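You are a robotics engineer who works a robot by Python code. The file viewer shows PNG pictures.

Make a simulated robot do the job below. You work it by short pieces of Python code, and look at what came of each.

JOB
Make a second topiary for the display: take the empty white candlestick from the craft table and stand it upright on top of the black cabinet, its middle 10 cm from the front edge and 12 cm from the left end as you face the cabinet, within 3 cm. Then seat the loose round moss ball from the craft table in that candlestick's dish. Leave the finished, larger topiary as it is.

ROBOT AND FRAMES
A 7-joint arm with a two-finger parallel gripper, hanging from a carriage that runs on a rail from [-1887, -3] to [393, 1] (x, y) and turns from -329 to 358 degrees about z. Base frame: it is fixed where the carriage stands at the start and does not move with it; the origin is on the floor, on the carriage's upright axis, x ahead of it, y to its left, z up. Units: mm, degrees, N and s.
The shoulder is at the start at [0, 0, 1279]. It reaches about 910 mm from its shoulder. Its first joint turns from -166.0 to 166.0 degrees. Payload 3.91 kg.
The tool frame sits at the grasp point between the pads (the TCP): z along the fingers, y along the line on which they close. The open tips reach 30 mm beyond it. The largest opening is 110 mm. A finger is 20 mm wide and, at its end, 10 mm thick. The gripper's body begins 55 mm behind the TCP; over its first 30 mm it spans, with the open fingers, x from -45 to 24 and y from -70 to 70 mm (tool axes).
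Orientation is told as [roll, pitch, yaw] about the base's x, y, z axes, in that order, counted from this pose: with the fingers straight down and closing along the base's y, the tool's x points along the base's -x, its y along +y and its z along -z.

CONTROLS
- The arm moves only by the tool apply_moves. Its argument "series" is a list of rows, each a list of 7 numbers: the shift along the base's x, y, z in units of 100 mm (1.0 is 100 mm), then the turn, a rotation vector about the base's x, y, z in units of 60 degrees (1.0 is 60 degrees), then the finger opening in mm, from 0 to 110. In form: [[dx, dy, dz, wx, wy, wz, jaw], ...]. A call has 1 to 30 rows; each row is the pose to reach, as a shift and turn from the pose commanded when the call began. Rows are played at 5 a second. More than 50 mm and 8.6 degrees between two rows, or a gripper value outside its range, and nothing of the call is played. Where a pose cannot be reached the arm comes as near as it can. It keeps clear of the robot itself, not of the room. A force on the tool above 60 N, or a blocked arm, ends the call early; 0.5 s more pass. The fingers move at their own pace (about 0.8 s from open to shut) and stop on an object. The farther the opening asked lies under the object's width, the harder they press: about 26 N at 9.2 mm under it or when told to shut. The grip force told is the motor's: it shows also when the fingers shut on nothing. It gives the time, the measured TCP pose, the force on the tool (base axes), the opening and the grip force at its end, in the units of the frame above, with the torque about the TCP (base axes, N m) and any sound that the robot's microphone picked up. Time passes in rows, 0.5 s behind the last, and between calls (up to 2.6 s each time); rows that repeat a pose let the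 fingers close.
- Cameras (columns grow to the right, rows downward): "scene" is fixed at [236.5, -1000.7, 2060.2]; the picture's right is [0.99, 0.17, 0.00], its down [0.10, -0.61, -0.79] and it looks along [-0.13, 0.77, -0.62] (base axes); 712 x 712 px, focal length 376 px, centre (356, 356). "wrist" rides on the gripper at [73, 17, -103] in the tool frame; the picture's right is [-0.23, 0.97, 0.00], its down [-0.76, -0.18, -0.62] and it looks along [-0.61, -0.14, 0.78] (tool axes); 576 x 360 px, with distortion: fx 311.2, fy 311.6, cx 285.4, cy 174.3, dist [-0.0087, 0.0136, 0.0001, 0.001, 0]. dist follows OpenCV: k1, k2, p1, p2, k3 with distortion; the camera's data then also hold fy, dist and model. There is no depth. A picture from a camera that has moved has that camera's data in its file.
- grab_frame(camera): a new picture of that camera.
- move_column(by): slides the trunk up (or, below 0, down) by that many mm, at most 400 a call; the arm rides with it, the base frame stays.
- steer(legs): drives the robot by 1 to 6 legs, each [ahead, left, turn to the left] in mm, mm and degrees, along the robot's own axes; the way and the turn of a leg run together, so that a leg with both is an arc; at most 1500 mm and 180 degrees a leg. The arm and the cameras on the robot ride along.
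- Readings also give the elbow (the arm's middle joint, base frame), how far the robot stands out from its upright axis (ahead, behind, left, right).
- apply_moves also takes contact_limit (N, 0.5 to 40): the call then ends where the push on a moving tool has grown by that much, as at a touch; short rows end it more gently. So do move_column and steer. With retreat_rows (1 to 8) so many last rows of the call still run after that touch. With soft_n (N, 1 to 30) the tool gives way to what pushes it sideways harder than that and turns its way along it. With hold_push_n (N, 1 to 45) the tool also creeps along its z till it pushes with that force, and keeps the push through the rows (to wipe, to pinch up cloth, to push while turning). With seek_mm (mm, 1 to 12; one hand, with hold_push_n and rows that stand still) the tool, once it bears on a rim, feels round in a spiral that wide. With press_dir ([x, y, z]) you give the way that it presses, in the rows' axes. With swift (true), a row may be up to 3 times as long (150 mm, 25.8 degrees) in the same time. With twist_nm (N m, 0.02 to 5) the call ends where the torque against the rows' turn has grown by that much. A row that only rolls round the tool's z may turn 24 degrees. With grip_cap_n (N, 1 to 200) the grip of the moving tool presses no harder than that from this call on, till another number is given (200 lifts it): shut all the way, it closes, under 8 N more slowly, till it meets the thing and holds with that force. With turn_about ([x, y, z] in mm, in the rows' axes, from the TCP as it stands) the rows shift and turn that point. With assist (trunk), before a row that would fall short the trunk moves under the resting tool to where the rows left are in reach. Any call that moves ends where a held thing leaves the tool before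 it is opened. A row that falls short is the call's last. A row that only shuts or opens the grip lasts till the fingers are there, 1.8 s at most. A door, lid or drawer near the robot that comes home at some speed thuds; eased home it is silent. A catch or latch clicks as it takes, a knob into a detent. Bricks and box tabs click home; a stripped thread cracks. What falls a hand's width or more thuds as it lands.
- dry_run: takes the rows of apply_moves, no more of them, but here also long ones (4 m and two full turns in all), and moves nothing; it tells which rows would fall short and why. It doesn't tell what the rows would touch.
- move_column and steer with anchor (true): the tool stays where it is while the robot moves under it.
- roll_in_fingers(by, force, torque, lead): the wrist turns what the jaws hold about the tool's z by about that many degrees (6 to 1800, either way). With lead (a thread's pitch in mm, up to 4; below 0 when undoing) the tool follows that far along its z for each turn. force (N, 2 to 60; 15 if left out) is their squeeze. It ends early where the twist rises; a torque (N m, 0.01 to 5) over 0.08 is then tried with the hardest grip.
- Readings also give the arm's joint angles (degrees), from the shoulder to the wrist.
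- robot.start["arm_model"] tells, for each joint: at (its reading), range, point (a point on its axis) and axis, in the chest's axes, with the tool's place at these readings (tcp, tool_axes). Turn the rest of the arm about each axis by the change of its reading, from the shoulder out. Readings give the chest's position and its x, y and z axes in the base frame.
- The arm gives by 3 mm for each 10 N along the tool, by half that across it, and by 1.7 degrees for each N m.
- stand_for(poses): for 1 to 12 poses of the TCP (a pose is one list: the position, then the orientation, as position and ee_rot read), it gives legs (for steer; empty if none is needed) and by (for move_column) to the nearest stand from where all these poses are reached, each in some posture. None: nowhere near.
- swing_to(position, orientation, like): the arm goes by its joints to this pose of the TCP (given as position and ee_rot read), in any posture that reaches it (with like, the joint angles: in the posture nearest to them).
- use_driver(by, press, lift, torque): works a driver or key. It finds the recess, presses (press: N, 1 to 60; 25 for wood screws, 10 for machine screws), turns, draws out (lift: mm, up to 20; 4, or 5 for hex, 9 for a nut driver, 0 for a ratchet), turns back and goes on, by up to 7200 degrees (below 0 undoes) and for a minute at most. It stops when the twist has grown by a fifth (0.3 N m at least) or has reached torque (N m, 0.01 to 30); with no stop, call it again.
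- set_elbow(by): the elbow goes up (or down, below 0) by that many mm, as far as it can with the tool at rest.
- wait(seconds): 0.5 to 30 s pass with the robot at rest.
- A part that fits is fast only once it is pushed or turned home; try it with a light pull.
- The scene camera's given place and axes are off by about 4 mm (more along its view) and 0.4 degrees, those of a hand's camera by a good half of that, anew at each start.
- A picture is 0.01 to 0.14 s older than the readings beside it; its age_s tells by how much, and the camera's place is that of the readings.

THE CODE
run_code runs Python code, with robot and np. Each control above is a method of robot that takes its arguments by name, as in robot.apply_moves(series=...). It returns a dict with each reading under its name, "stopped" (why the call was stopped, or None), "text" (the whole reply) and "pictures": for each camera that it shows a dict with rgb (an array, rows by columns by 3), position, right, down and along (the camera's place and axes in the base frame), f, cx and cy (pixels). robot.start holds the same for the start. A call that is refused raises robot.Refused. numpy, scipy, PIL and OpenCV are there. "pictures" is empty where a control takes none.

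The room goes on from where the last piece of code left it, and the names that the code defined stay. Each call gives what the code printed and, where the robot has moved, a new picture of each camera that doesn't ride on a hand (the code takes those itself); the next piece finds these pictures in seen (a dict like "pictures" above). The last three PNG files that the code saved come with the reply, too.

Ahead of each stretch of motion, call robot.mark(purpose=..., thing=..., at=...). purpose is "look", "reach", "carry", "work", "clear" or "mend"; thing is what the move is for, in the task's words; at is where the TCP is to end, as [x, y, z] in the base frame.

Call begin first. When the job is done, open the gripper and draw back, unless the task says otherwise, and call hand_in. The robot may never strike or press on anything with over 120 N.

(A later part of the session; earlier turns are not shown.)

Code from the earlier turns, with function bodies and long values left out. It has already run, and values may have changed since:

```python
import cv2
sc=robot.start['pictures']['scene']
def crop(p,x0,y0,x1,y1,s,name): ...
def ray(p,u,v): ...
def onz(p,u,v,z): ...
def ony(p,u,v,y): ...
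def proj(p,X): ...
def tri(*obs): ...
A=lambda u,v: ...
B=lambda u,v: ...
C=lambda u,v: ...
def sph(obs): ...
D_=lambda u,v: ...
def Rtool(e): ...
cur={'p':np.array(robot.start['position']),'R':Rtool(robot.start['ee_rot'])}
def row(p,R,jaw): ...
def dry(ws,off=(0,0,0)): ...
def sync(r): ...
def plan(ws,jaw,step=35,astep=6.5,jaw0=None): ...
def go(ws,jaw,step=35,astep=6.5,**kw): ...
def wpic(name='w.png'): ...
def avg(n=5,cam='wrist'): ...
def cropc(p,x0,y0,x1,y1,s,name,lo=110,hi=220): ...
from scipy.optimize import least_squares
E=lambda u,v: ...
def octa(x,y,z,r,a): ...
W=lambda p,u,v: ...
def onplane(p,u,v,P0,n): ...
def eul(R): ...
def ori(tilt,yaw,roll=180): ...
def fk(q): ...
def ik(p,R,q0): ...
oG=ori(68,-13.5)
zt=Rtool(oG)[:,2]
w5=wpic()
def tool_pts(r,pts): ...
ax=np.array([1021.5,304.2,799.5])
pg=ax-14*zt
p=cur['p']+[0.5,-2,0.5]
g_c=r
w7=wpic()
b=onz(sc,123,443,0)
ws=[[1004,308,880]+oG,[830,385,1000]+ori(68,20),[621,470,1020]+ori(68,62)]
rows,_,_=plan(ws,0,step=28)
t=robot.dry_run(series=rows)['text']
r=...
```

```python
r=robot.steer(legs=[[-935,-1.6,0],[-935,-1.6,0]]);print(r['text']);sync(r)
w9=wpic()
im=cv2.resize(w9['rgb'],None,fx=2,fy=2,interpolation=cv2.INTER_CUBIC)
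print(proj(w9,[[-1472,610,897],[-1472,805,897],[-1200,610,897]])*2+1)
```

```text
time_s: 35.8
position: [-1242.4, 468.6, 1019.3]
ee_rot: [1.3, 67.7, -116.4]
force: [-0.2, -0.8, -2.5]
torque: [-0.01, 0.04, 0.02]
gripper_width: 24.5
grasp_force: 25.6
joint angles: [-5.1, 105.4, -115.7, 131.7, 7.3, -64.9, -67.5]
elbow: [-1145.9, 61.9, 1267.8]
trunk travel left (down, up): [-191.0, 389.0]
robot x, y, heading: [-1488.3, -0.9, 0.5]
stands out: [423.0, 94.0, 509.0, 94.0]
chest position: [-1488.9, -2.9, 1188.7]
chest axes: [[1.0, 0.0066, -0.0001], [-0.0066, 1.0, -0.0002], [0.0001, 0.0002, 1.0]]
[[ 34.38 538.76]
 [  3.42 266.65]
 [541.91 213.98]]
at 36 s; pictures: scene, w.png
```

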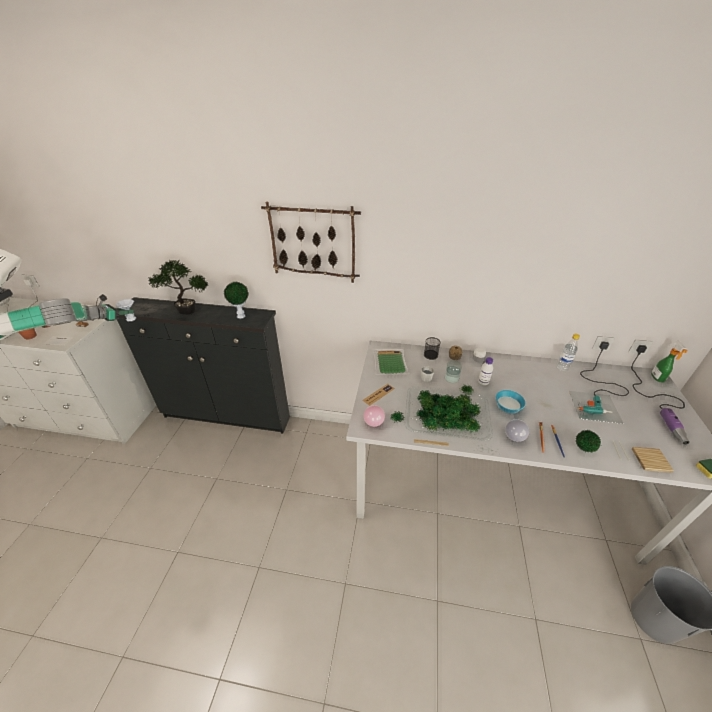

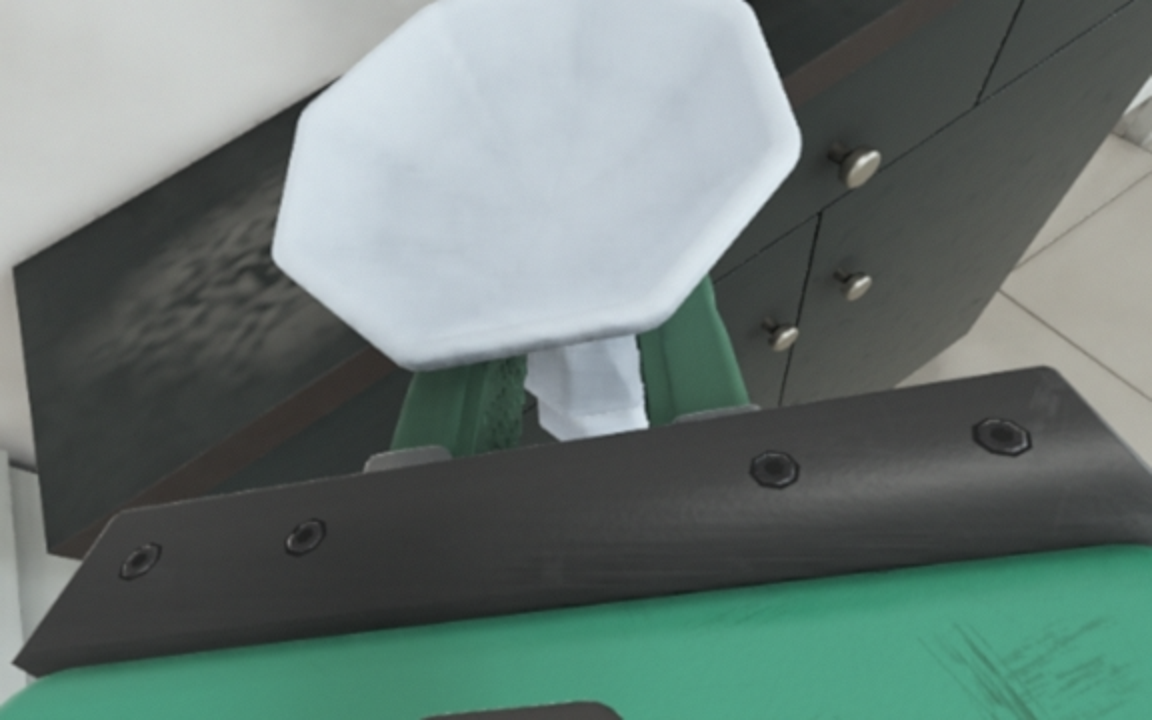

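```python
print(tri(W(w9,47,551),B(66,372)),tri(W(w9,13,268),B(170,287)))
print('knobs',tri(W(w9,861,167),B(441,477)),tri(W(w9,784,336),B(450,591)),tri(W(w9,856,286),B(511,599)))
for z in (890,900,910):
    print(z,[onz(*W(w9,*q),z)[:2] for q in [(47,551),(13,268),(338,78),(200,452),(370,347),(790,77),(905,2)]])
s4=avg(4,'scene');crop(s4,90,250,220,340,8,'a.png')
Rg=Rtool(g_c['ee_rot']);rim_t=Rg.T@(np.array([1021.5,303.5,846])-g_c['position']);foot_t=Rg.T@(np.array([1021.5,303.5,750])-g_c['position'])
print((proj(s4,tool_pts(r,[rim_t,foot_t]))-[90,250]+.5)*8)
```

```text
(array([-1451.6,   588.5,   912.3]), [np.float64(2.2), np.float64(2.2)]) (array([-1466.6,   800.1,   900.9]), [np.float64(4.0), np.float64(4.0)])
knobs (array([-1008.8,   578.9,   819.9]), [np.float64(4.2), np.float64(4.2)]) (array([-1047.7,   579.3,   650. ]), [np.float64(2.5), np.float64(2.5)]) (array([-969.4,  579.5,  648. ]), [np.float64(2.3), np.float64(2.3)])
890 [array([-1473.46,   606.17]), array([-1472.77,   810.97]), array([-1241.72,   811.57]), array([-1396.3 ,   606.54]), array([-1305.03,   604.1 ]), array([-1049.17,   603.75]), array([-970.36,  604.24])]
900 [array([-1464.35,   597.55]), array([-1463.69,   793.67]), array([-1242.44,   794.25]), array([-1390.47,   597.9 ]), array([-1303.06,   595.57]), array([-1058.05,   595.24]), array([-982.58,  595.71])]
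910 [array([-1455.25,   588.93]), array([-1454.62,   776.38]), array([-1243.15,   776.93]), array([-1384.63,   589.27]), array([-1301.09,   587.04]), array([-1066.92,   586.72]), array([-994.79,  587.17])]
[[277.43 438.83]
 [331.56 563.74]]
at 36 s; pictures: a.png
```

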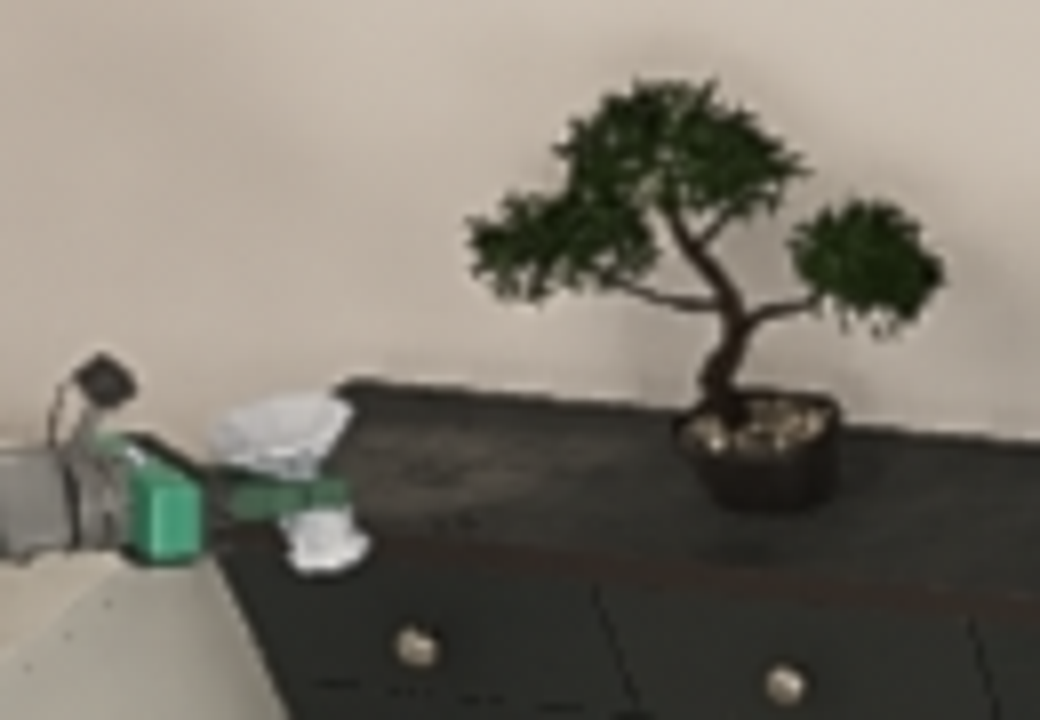

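```python
oP=ori(68,78);T=np.array([-1344,697,900.]);pP=T-Rtool(oP)@foot_t;print(pP)
robot.mark(purpose='carry',thing='empty white candlestick',at=[float(v) for v in pP])
ws=[[-1325,630,1012]+ori(68,74),list(pP+[0,0,26])+oP]
rows,_,_=plan(ws,0,step=28);t=robot.dry_run(series=rows)['text'];print(len(rows),t)
if t.startswith('every'):
    r=go(ws,0,step=28)
    w10=wpic()
```

```text
[-1345.6    684.35   955.57]
11 every row is in reach
time_s: 38.4
position: [-1346.6, 683.9, 979.8]
ee_rot: [0.3, 68.1, -101.5]
force: [-0.2, 0.6, -2.3]
torque: [-0.02, -0.02, 0.01]
gripper_width: 24.5
grasp_force: 25.9
joint angles: [-35.4, 95.1, -115.3, 95.0, 9.9, -46.3, -75.1]
elbow: [-1218.9, 234.8, 1205.8]
joints allow a turn about the tool's z of: [360.0, -130.0]
trunk travel left (down, up): [-191.0, 389.0]
robot x, y, heading: [-1488.6, -0.9, 0.5]
stands out: [351.0, 99.0, 722.0, 99.0]
chest position: [-1488.0, -3.4, 1188.2]
chest axes: [[1.0, 0.0066, -0.0001], [-0.0066, 1.0, -0.0002], [0.0001, 0.0002, 1.0]]
at 38 s; pictures: scene, w.png
```

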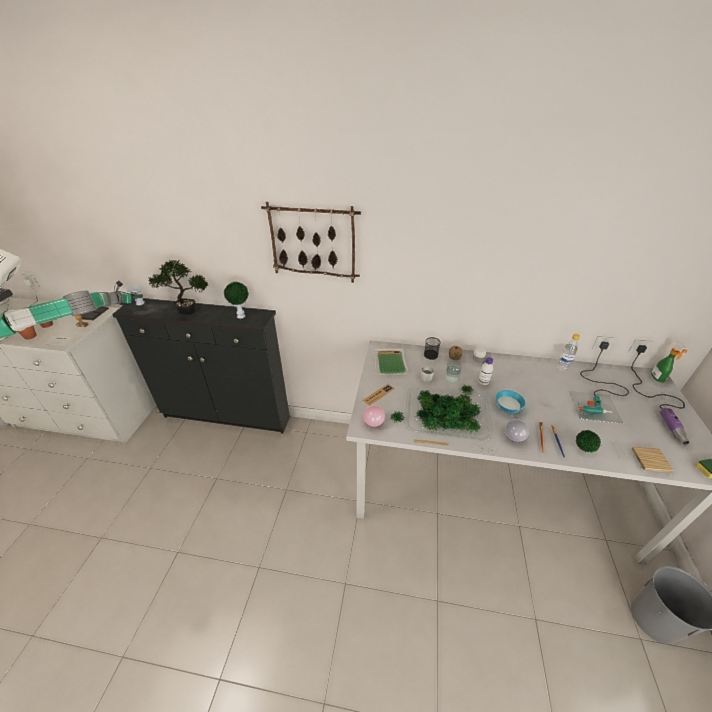

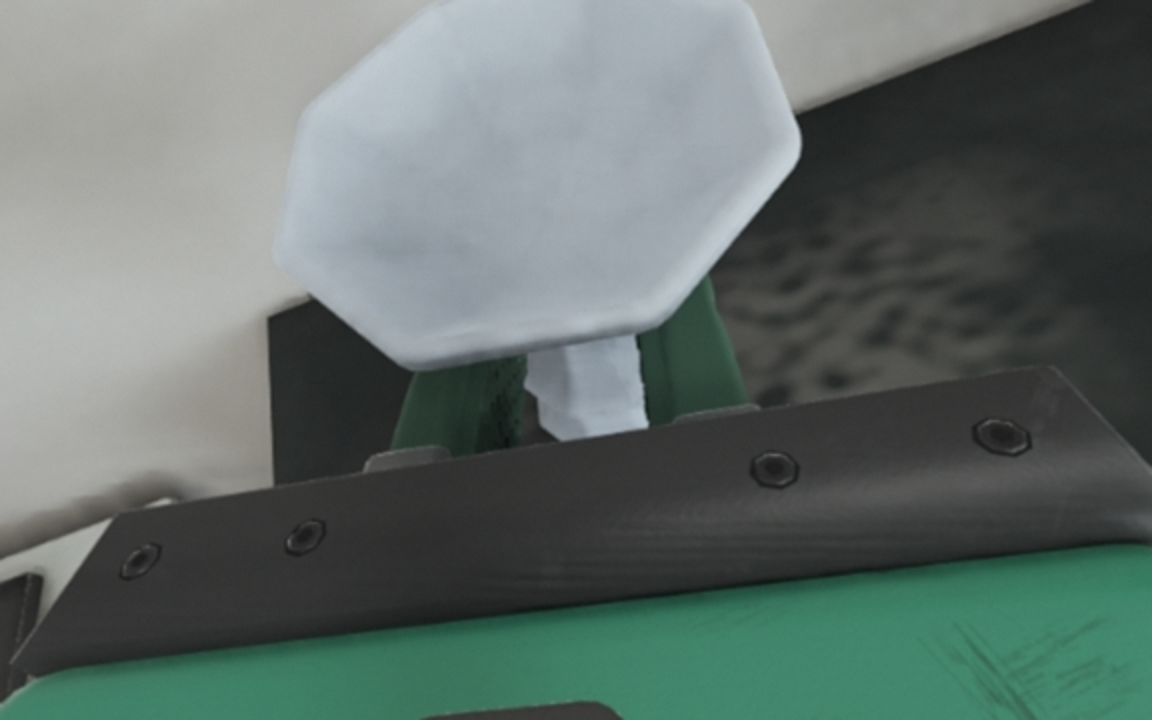

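```python
print(tri(W(w9,13,268),W(w10,267,318)))
for z in (895,900,905):
    print(z,[onz(*W(w10,*q),z)[:2] for q in [(267,318),(274,485),(797,114),(1088,1)]])
print(tool_pts(r,[foot_t,rim_t]))
```

```text
(array([-1465.7,   794.9,   899.5]), [np.float64(1.3), np.float64(1.3)])
895 [array([-1470.01,   799.15]), array([-1469.66,   721.74]), array([-1231.67,   799.67]), array([-1108.41,   800.09])]
900 [array([-1466.74,   794.36]), array([-1466.4 ,   718.96]), array([-1234.58,   794.87]), array([-1114.52,   795.28])]
905 [array([-1463.47,   789.58]), array([-1463.14,   716.18]), array([-1237.48,   790.07]), array([-1120.62,   790.47])]
[[-1344.93   696.63   924.25]
 [-1344.44   696.19  1020.25]]
at 38 s; pictures: none, as the robot has not moved
```

```python
dz=[4,9,14,17.5,20]+list(np.arange(21.3,32,1.2))
r=robot.apply_moves(series=[[0,0,-d/100,0,0,0,0] for d in dz],contact_limit=3);print(r['text']);sync(r)
print(tool_pts(r,[foot_t,rim_t]))
w11=wpic()
```

```text
time_s: 41.4
position: [-1346.9, 683.7, 954.5]
ee_rot: [0.4, 68.1, -101.5]
force: [-0.4, 0.0, -0.3]
torque: [0.03, 0.06, -0.03]
gripper_width: 24.5
grasp_force: 25.6
joint angles: [-35.7, 91.8, -116.0, 93.3, 6.5, -46.4, -74.3]
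elbow: [-1219.0, 234.1, 1187.2]
joints allow a turn about the tool's z of: [360.0, -130.0]
trunk travel left (down, up): [-191.0, 389.0]
robot x, y, heading: [-1488.6, -0.9, 0.5]
stands out: [349.0, 99.0, 722.0, 99.0]
chest position: [-1487.9, -3.2, 1188.2]
chest axes: [[1.0, 0.0066, 0.0], [-0.0066, 1.0, 0.0], [0.0, 0.0, 1.0]]
stopped in row 12: the force on the tool changed by as much as was asked; the commanded pose now lies on the row's line, as far along as the tool got
[[-1345.17   696.42   898.95]
 [-1344.74   695.99   994.95]]
at 41 s; pictures: scene, w.png
```

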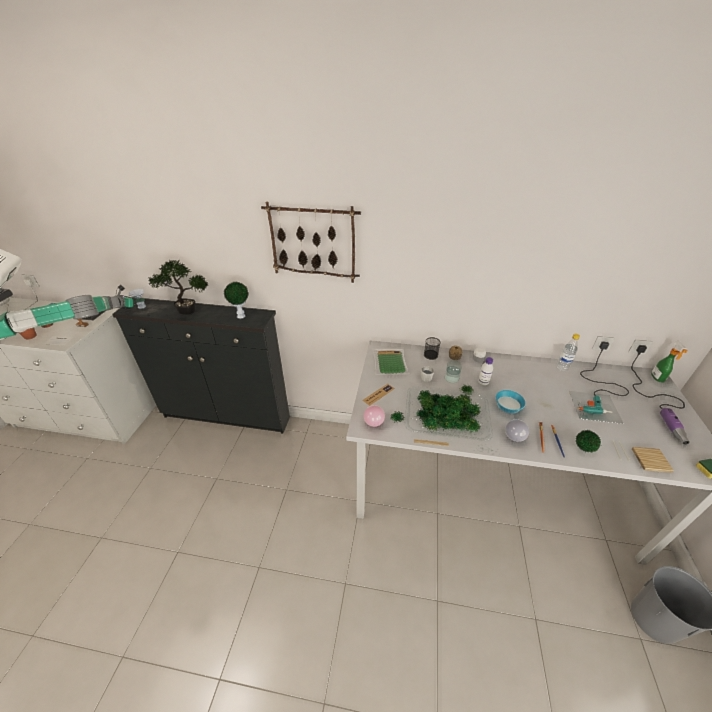

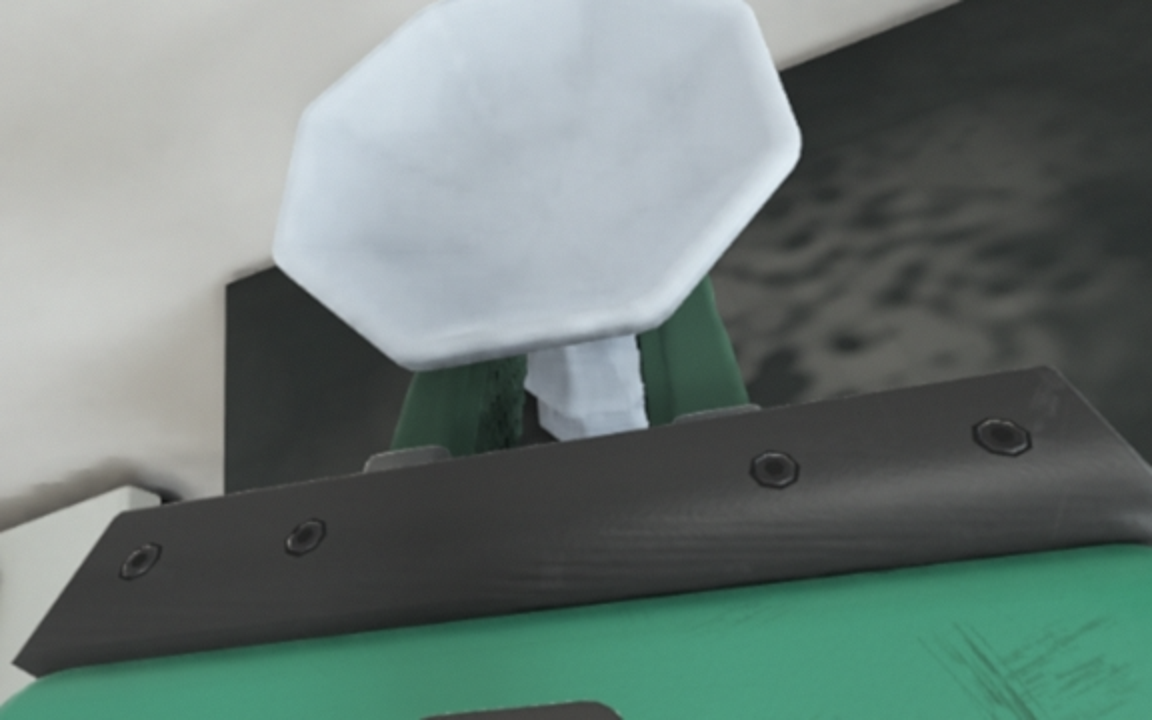

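```python
rimP=tool_pts(r,[rim_t])[0];footP=tool_pts(r,[foot_t])[0]
robot.mark(purpose='clear',thing='empty white candlestick',at=[-1290,460,1020])
r=robot.apply_moves(series=[[0,0,0,0,0,0,j] for j in (22,28,40,62,62)]);print(r['text'])
w12=wpic('a.png')
uv12=None
```

```text
time_s: 43.0
position: [-1346.8, 683.8, 954.5]
ee_rot: [0.3, 68.3, -101.6]
force: [0.0, 0.6, 0.4]
mean force: [0.15, 0.18, 0.06]
torque: [-0.03, 0.0, -0.02]
gripper_width: 61.9
grasp_force: 0.0
joint angles: [-35.7, 91.8, -116.0, 93.3, 6.3, -46.4, -74.3]
elbow: [-1219.0, 234.1, 1187.2]
joints allow a turn about the tool's z of: [360.0, -130.0]
trunk travel left (down, up): [-191.0, 389.0]
robot x, y, heading: [-1488.6, -0.9, 0.5]
stands out: [350.0, 99.0, 726.0, 99.0]
chest position: [-1487.9, -3.2, 1188.2]
chest axes: [[1.0, 0.0066, 0.0], [-0.0066, 1.0, 0.0], [0.0, 0.0, 1.0]]
at 43 s; pictures: scene, a.png
```

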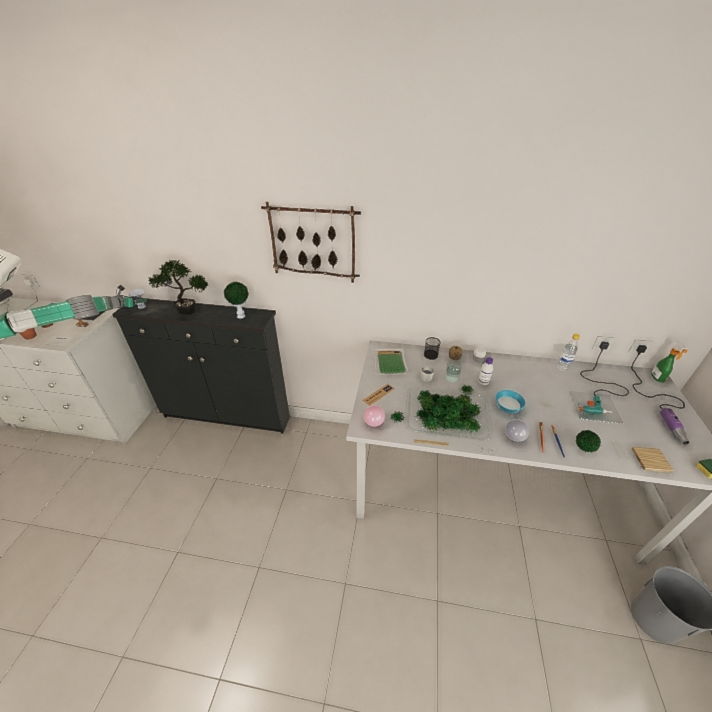

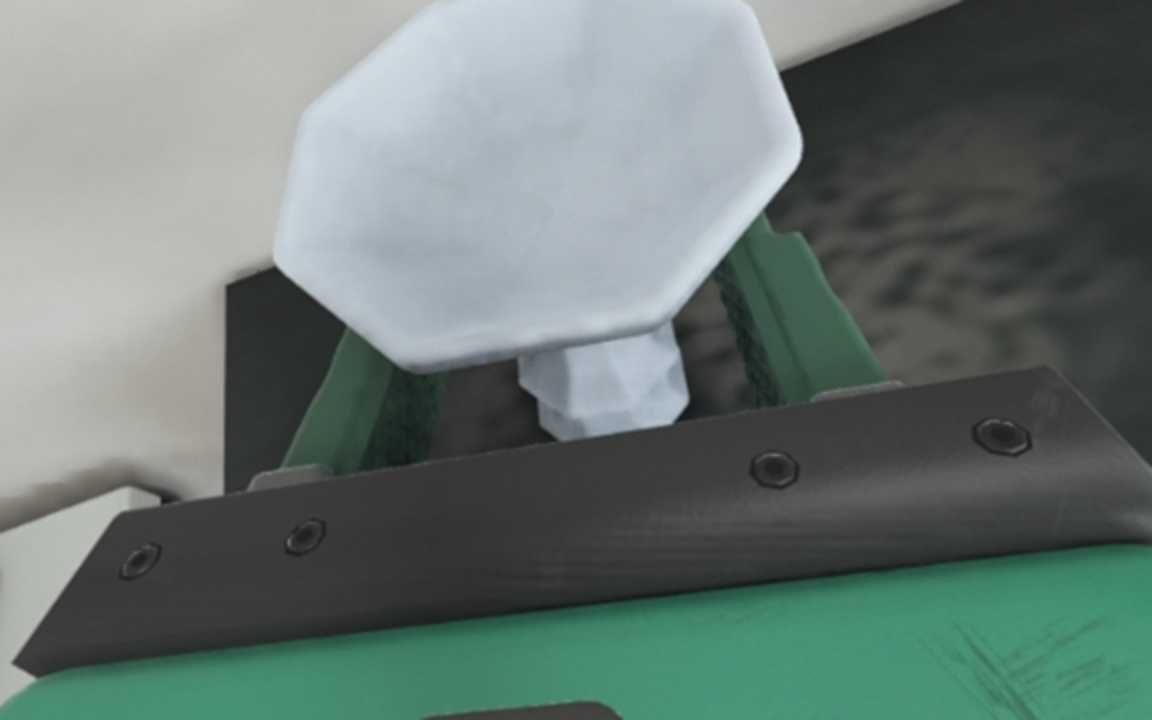

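```python
z_=cur['R'][:,2];p0=cur['p'].copy()
ws=[list(p0-55*z_)+oP,list(p0-110*z_)+oP,[-1270,430,1005]+ori(65,60),[-1010,165,1000]+ori(60,18)]
rows,p,R=plan(ws,62,step=34)
for i,rw in enumerate(rows):
    if i>=7: rw[6]=110
t=robot.dry_run(series=rows)['text'];print(len(rows),t)
if t.startswith('every'):
    robot.mark(purpose='clear',thing='empty white candlestick',at=[-1010,165,1000])
    r=robot.apply_moves(series=rows);print(r['text']);sync(r)
    s5=avg(4,'scene');crop(s5,90,250,220,340,8,'a.png')
    if not r['stopped']:
        robot.mark(purpose='reach',thing='loose round moss ball',at=[1020,173,798])
        r=robot.steer(legs=[[930,0,0],[930,0,0]]);print(r['text']);sync(r)
        w13=wpic()
```

```text
22 every row is in reach
time_s: 47.7
position: [-1007.7, 165.0, 1003.1]
ee_rot: [-0.1, 59.9, -162.1]
force: [0.3, -0.7, -0.7]
torque: [-0.01, 0.02, -0.01]
gripper_width: 109.6
grasp_force: 0.0
joint angles: [38.7, 106.7, -114.6, 134.3, 16.9, -64.4, -69.8]
elbow: [-1195.0, -189.9, 1276.0]
joints allow a turn about the tool's z of: [340.0, -20.0]
trunk travel left (down, up): [-191.0, 389.0]
robot x, y, heading: [-1488.6, -0.9, 0.5]
stands out: [529.0, 100.0, 237.0, 269.0]
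chest position: [-1487.9, -3.3, 1187.7]
chest axes: [[1.0, 0.0066, 0.0], [-0.0066, 1.0, -0.0001], [0.0, 0.0001, 1.0]]
time_s: 57.1
position: [849.8, 177.3, 1000.6]
ee_rot: [0.0, 60.0, -161.3]
force: [-0.6, -0.1, 0.7]
torque: [-0.01, -0.02, 0.01]
gripper_width: 109.6
grasp_force: 0.0
joint angles: [38.6, 106.6, -114.6, 134.3, 16.8, -64.5, -69.8]
elbow: [666.8, -184.3, 1274.7]
trunk travel left (down, up): [-190.0, 390.0]
robot x, y, heading: [366.5, 1.7, 0.8]
stands out: [529.0, 100.0, 237.0, 269.0]
chest position: [372.0, 0.8, 1187.3]
chest axes: [[0.9998, 0.0183, -0.0001], [-0.0183, 0.9998, -0.0001], [0.0001, 0.0001, 1.0]]
at 57 s; pictures: scene, a.png, w.png
```

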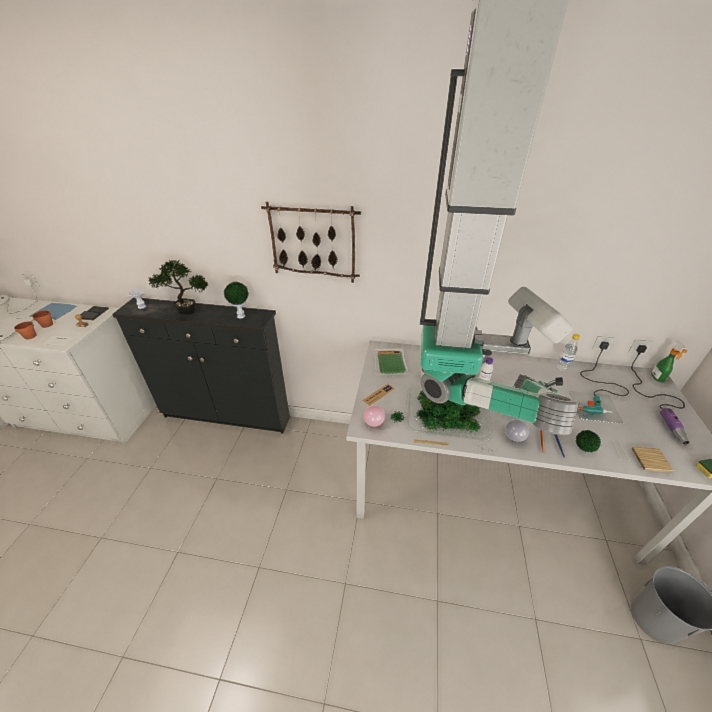

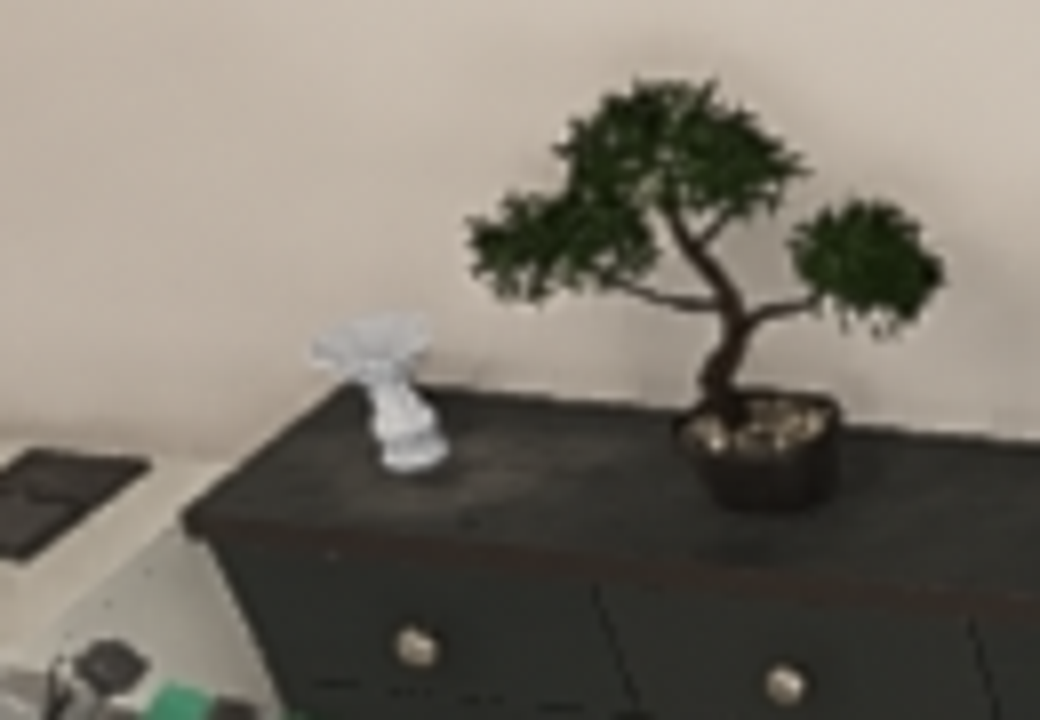

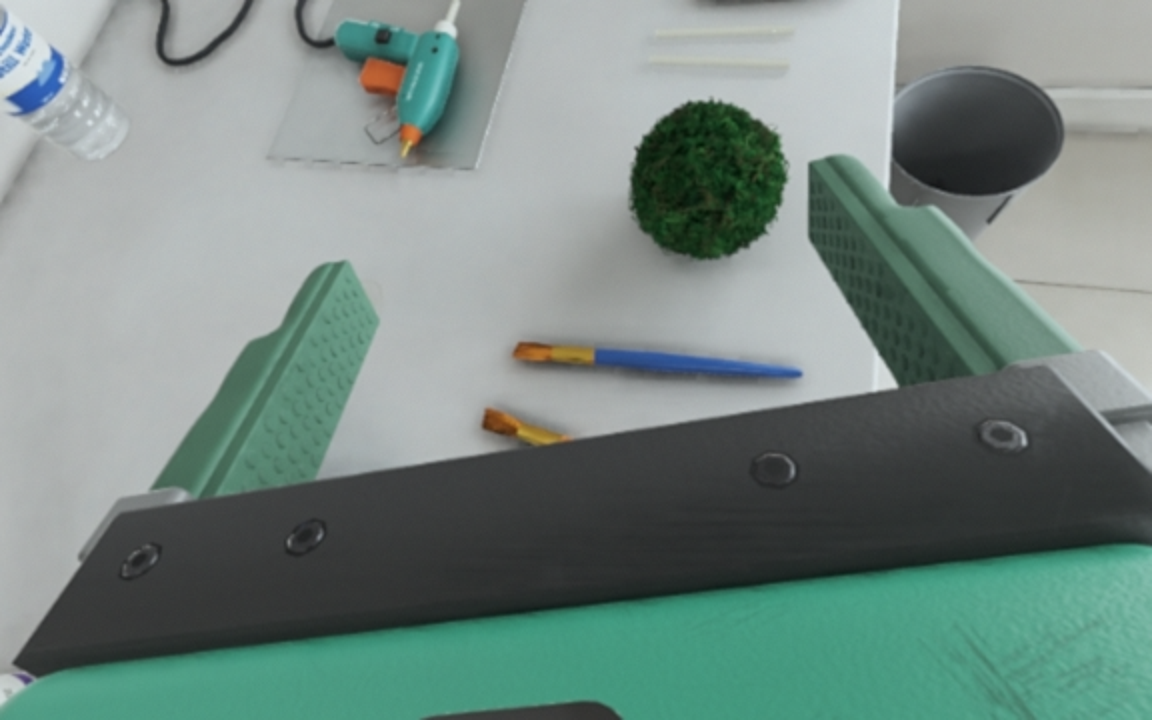

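```python
F=lambda u,v:(sc,90+u/8-.5,250+v/8-.5)
print('foot-corner',onz(*F(414,457),900)-onz(*F(184,514),900))
def outline(p,seed):
    a=p['rgb'].astype(int);m=((a[...,2]<75)&(a[...,1]<125)).astype(np.uint8)
    m=cv2.morphologyEx(m,cv2.MORPH_CLOSE,np.ones((3,3)));m=cv2.morphologyEx(m,cv2.MORPH_OPEN,np.ones((3,3)))
    n,l=cv2.connectedComponents(m);c=max(cv2.findContours((l==l[seed[1],seed[0]]).astype(np.uint8),cv2.RETR_EXTERNAL,cv2.CHAIN_APPROX_NONE)[0],key=len)[:,0]
    return c[(c[:,1]>1)&(c[:,0]>1)&(c[:,0]<574)]
obs=[]
for p,seed in [(w13,(354,90)),(w5,(470,25)),(w7,(520,60))]:
    c=outline(p,seed);o,d,s=sph([(p,*q) for q in c]);t=(750-o[2])/(d[2]-s);print(len(c),o+t*d,t*s)
    obs.append((o,np.array([ray(p,*q)[1] for q in c[::3]])))
s=least_squares(lambda q:np.concatenate([np.linalg.norm(np.cross(D,q[:3]-o),axis=1)-q[3] for o,D in obs]),[1030,175,794,44]);print(s.x,s.fun.std())
ball=s.x[:3]
```

```text
foot-corner [115.91 101.03   0.  ]
230 [1028.19  174.6   794.09] 44.09465032962625
217 [1024.46  176.04  792.32] 42.31544688286574
255 [1027.85  177.4   791.64] 41.638625698070285
[1027.68  174.44  793.41   44.25] 1.4299848234278572
at 57 s; pictures: none, as the robot has not moved
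```

```python
ball=np.array([1028,175,792.5]);oB=ori(60,15);zb=Rtool(oB)[:,2];pb=ball-8*zb
robot.mark(purpose='reach',thing='loose round moss ball',at=[float(v) for v in pb])
ws=[list(pb-70*zb+[0,0,12])+oB,list(pb)+oB]
rows,_,_=plan(ws,110,step=28);t=robot.dry_run(series=rows)['text'];print(len(rows),t)
if t.startswith('every'):
    r=go(ws,110,step=28);print(pb)
    w14=wpic()
```

```text
12 every row is in reach
time_s: 60.0
position: [1021.2, 172.5, 797.6]
ee_rot: [0.1, 60.0, -165.1]
force: [-0.2, -0.6, 0.1]
torque: [-0.01, -0.02, -0.04]
gripper_width: 109.6
grasp_force: 0.1
joint angles: [24.6, 80.3, -125.6, 83.8, -0.5, -42.6, -68.0]
elbow: [703.3, -107.7, 1107.4]
joints allow a turn about the tool's z of: [350.0, -130.0]
trunk travel left (down, up): [-190.0, 390.0]
robot x, y, heading: [366.7, 1.7, 0.8]
stands out: [697.0, 94.0, 230.0, 200.0]
chest position: [372.3, 0.9, 1187.3]
chest axes: [[0.9998, 0.0183, 0.0], [-0.0183, 0.9998, 0.0], [0.0, 0.0, 1.0]]
[1021.31  173.21  796.5 ]
at 60 s; pictures: scene, w.png
```

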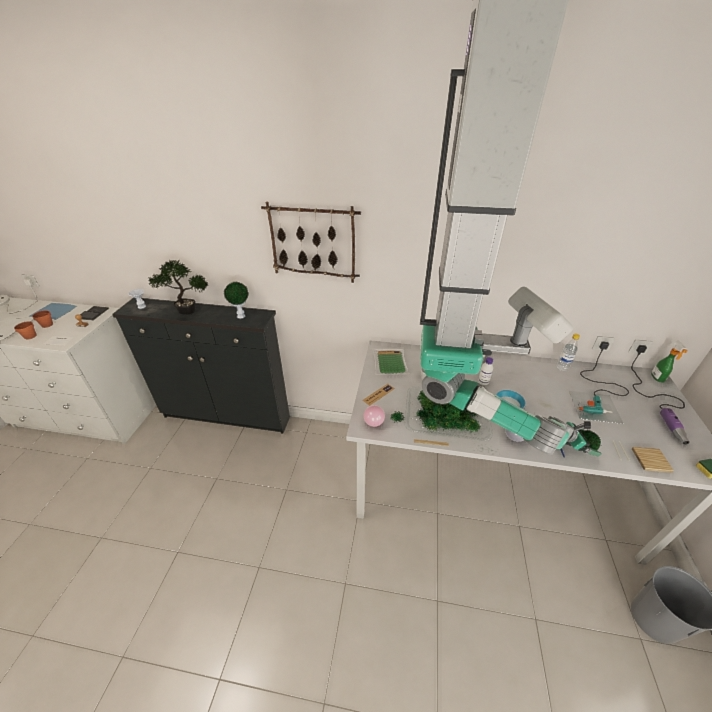

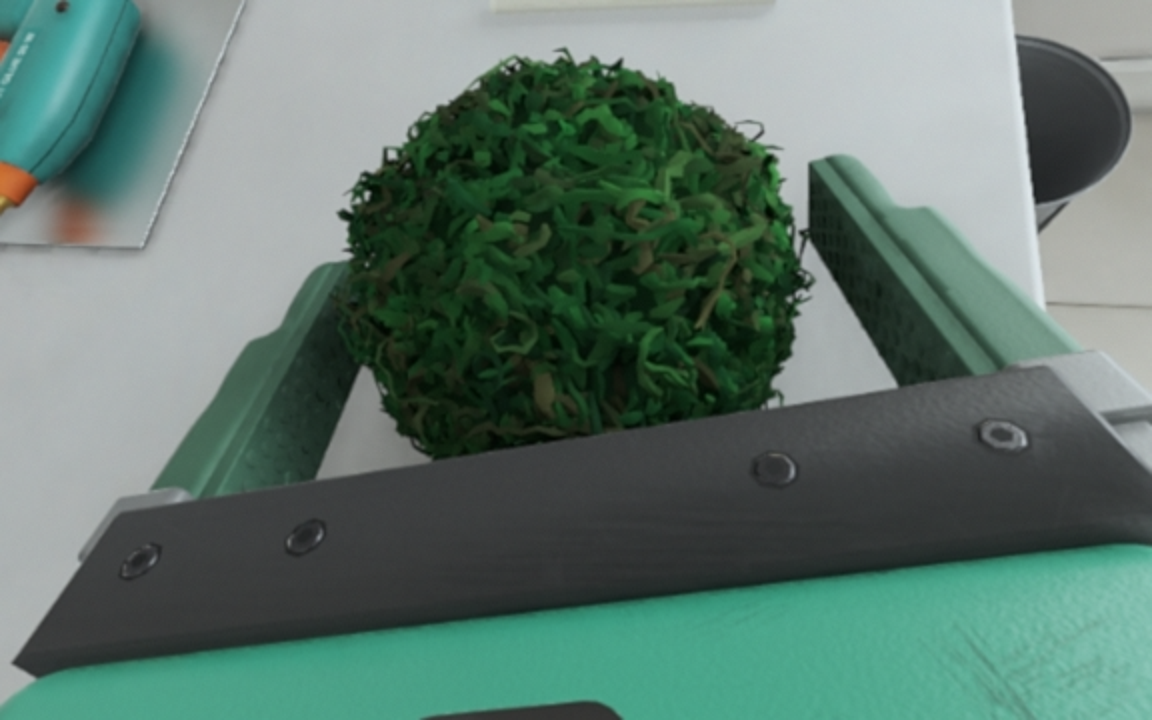

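```python
o,d,s=sph([W(w14,*q) for q in [(425,450),(380,390),(345,320),(348,225),(385,165),(440,108),(520,62),(610,65),(690,103),(770,165),(803,275),(790,350)]])
bc=o+d*44/s;bt=Rtool(r['ee_rot']).T@(bc-r['position']);print(bc,bt)
if abs(bt[0])<4 and abs(bt[1])<5:
    p=cur['p']+[-0.4,1.5,-1]
    r=robot.apply_moves(series=[row(p,cur['R'],j) for j in (98,88,80,0,0,0)]);cur['p']=p;print(r['text']);g_b=r
    w15=wpic()
```

```text
[1027.35  173.92  797.58] [3.14 0.19 5.47]
time_s: 62.4
position: [1019.3, 174.2, 795.1]
ee_rot: [0.1, 60.0, -165.1]
force: [0.6, 0.6, -0.1]
mean force: [-0.19, 0.03, -0.1]
torque: [0.0, -0.02, -0.01]
gripper_width: 57.7
grasp_force: 18.2
joint angles: [24.5, 80.1, -125.5, 83.7, -0.5, -42.7, -68.0]
elbow: [703.8, -109.9, 1104.6]
joints allow a turn about the tool's z of: [350.0, -130.0]
trunk travel left (down, up): [-190.0, 390.0]
robot x, y, heading: [366.8, 1.7, 0.8]
stands out: [690.0, 94.0, 206.0, 199.0]
chest position: [372.3, 0.9, 1187.3]
chest axes: [[0.9998, 0.0183, 0.0], [-0.0183, 0.9998, 0.0], [0.0, 0.0, 1.0]]
at 62 s; pictures: scene, w.png
```

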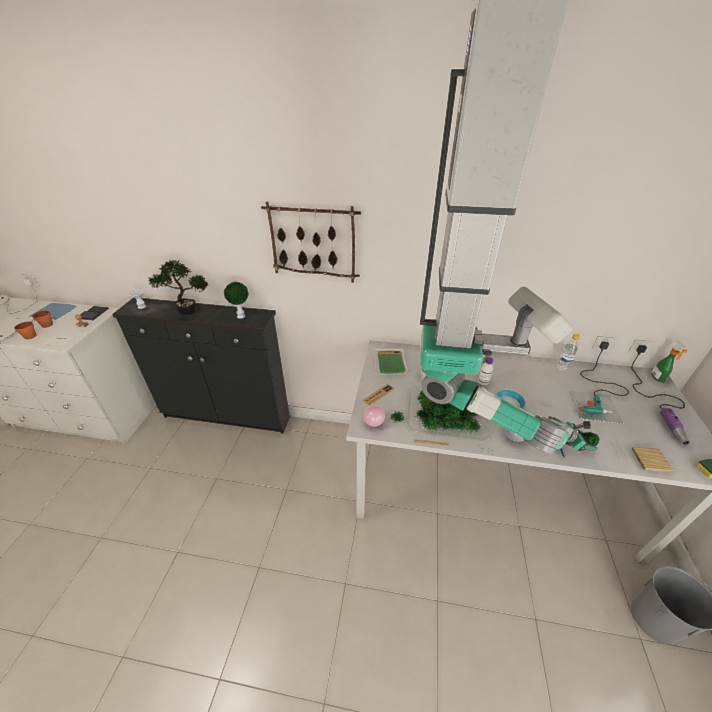

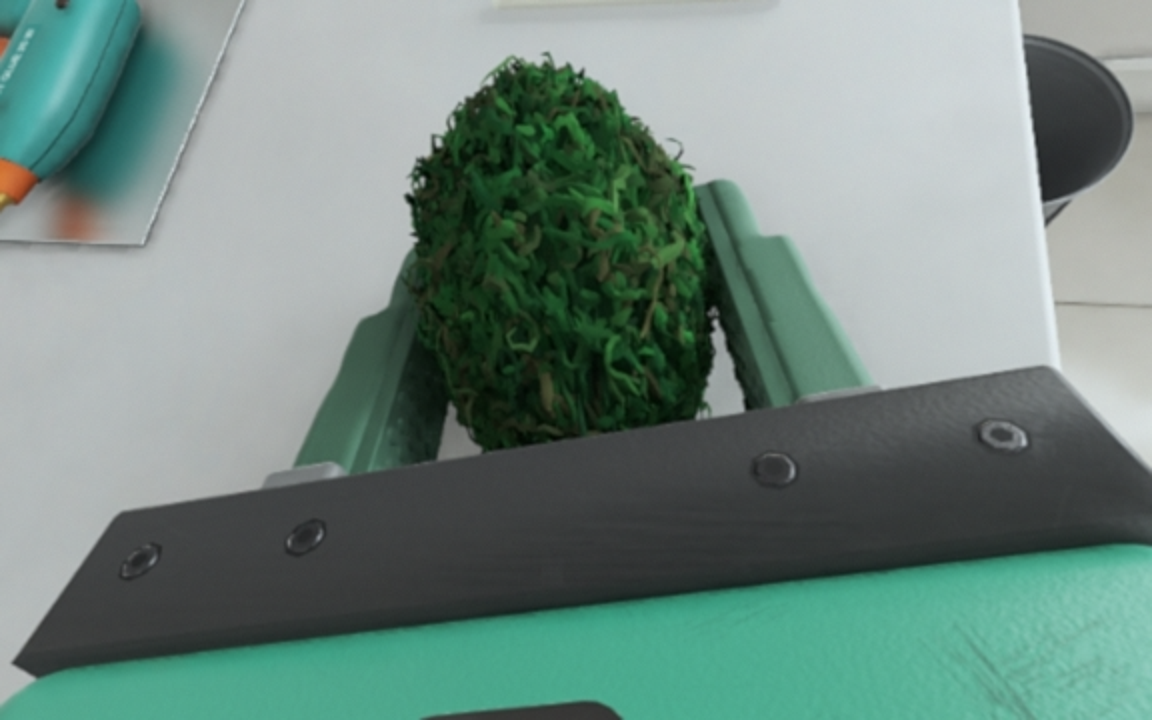

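```python
r=robot.apply_moves(series=[[0,0,0,0,0,0,72]]);print(r['text']);g_b=r
w16=wpic()
```

```text
time_s: 63.1
position: [1019.5, 174.3, 795.6]
ee_rot: [0.1, 60.0, -165.1]
force: [-0.7, -0.6, 0.5]
mean force: [0.22, -0.13, 0.4]
torque: [0.01, -0.05, -0.03]
gripper_width: 72.4
grasp_force: 2.1
joint angles: [24.5, 80.1, -125.5, 83.7, -0.5, -42.8, -68.0]
elbow: [703.8, -109.9, 1104.6]
joints allow a turn about the tool's z of: [350.0, -130.0]
trunk travel left (down, up): [-190.0, 390.0]
robot x, y, heading: [366.8, 1.7, 0.9]
stands out: [692.0, 94.0, 213.0, 199.0]
chest position: [372.5, 1.0, 1187.3]
chest axes: [[0.9998, 0.0183, 0.0001], [-0.0183, 0.9998, 0.0], [-0.0001, 0.0, 1.0]]
at 63 s; pictures: scene, w.png
```

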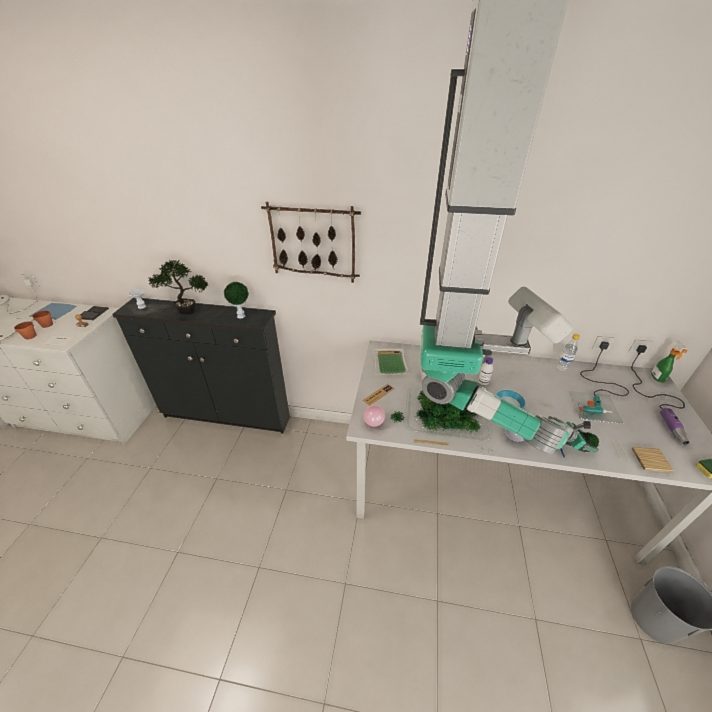

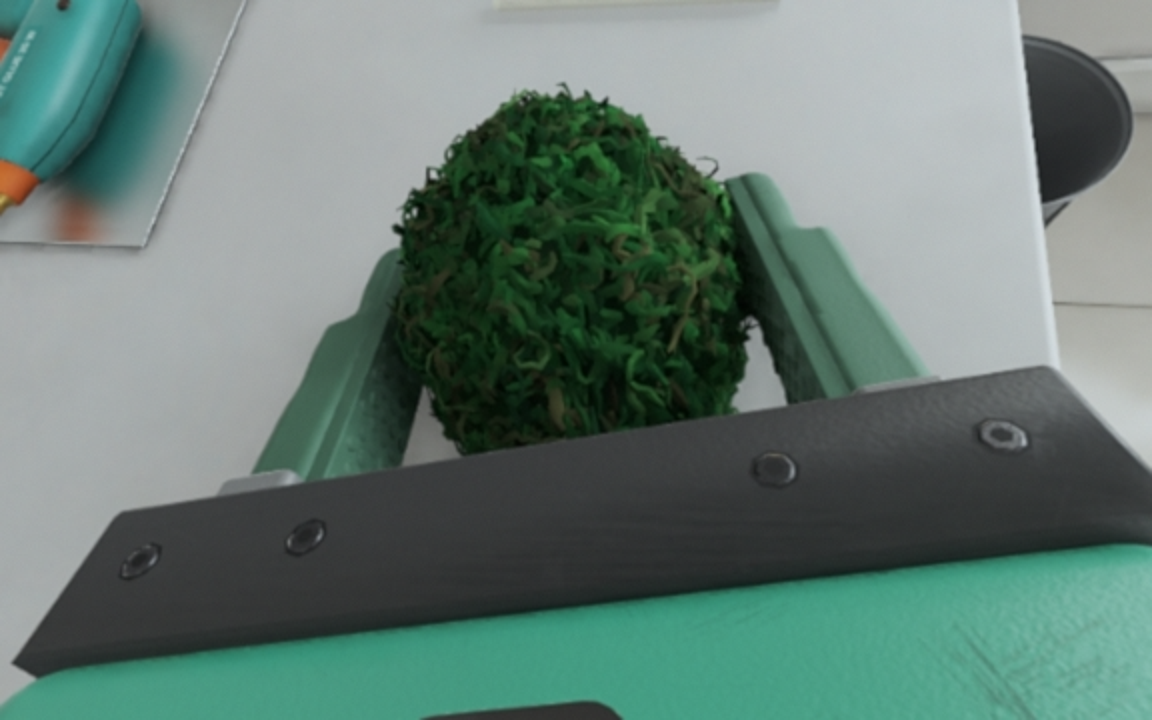

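```python
for z in (846,835,825,820,815,810): print(z,proj(w7,[1021.5,303.5,z])*2+1, proj(w5,[1021.5,303.5,z])*2+1)
robot.mark(purpose='carry',thing='loose round moss ball',at=[-1346,689,1026])
r=robot.apply_moves(series=[[0,0,0,0,0,0,65]]);print(r['gripper_width'],r['grasp_force']);g_b=r
w17=wpic('a.png')
if r['grasp_force']>5:
    ws=[[1012,176,865]+oB,[850,330,1020]+ori(60,36),[600,470,1085]+ori(60,65)]
    rows,_,_=plan(ws,65,step=30);t=robot.dry_run(series=rows)['text'];print(len(rows),t)
    if t.startswith('every'):
        r=go(ws,65,step=30)
        w18=wpic()
```

```text
846 [[522.39 132.17]] [[547.27   7.68]]
835 [[539.52 180.73]] [[556.87  43.97]]
825 [[552.71 218.13]] [[564.75  73.77]]
820 [[558.62 234.86]] [[568.43  87.67]]
815 [[564.12 250.45]] [[571.95 100.95]]
810 [[569.26 265.02]] [[575.32 113.67]]
66.7 5.9
24 every row is in reach
time_s: 69.0
position: [597.7, 467.7, 1085.5]
ee_rot: [0.5, 59.9, -114.6]
force: [0.3, -0.4, -0.7]
torque: [0.0, -0.01, -0.06]
gripper_width: 65.8
grasp_force: 3.2
joint angles: [1.5, 106.6, -97.7, 134.2, 32.4, -61.8, -86.2]
elbow: [713.8, 33.4, 1286.6]
joints allow a turn about the tool's z of: [350.0, -20.0]
trunk travel left (down, up): [-190.0, 390.0]
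robot x, y, heading: [366.8, 1.7, 0.8]
stands out: [424.0, 94.0, 509.0, 94.0]
chest position: [372.3, 0.9, 1187.4]
chest axes: [[0.9998, 0.0183, 0.0], [-0.0183, 0.9998, 0.0], [0.0, 0.0, 1.0]]
at 69 s; pictures: scene, a.png, w.png
```

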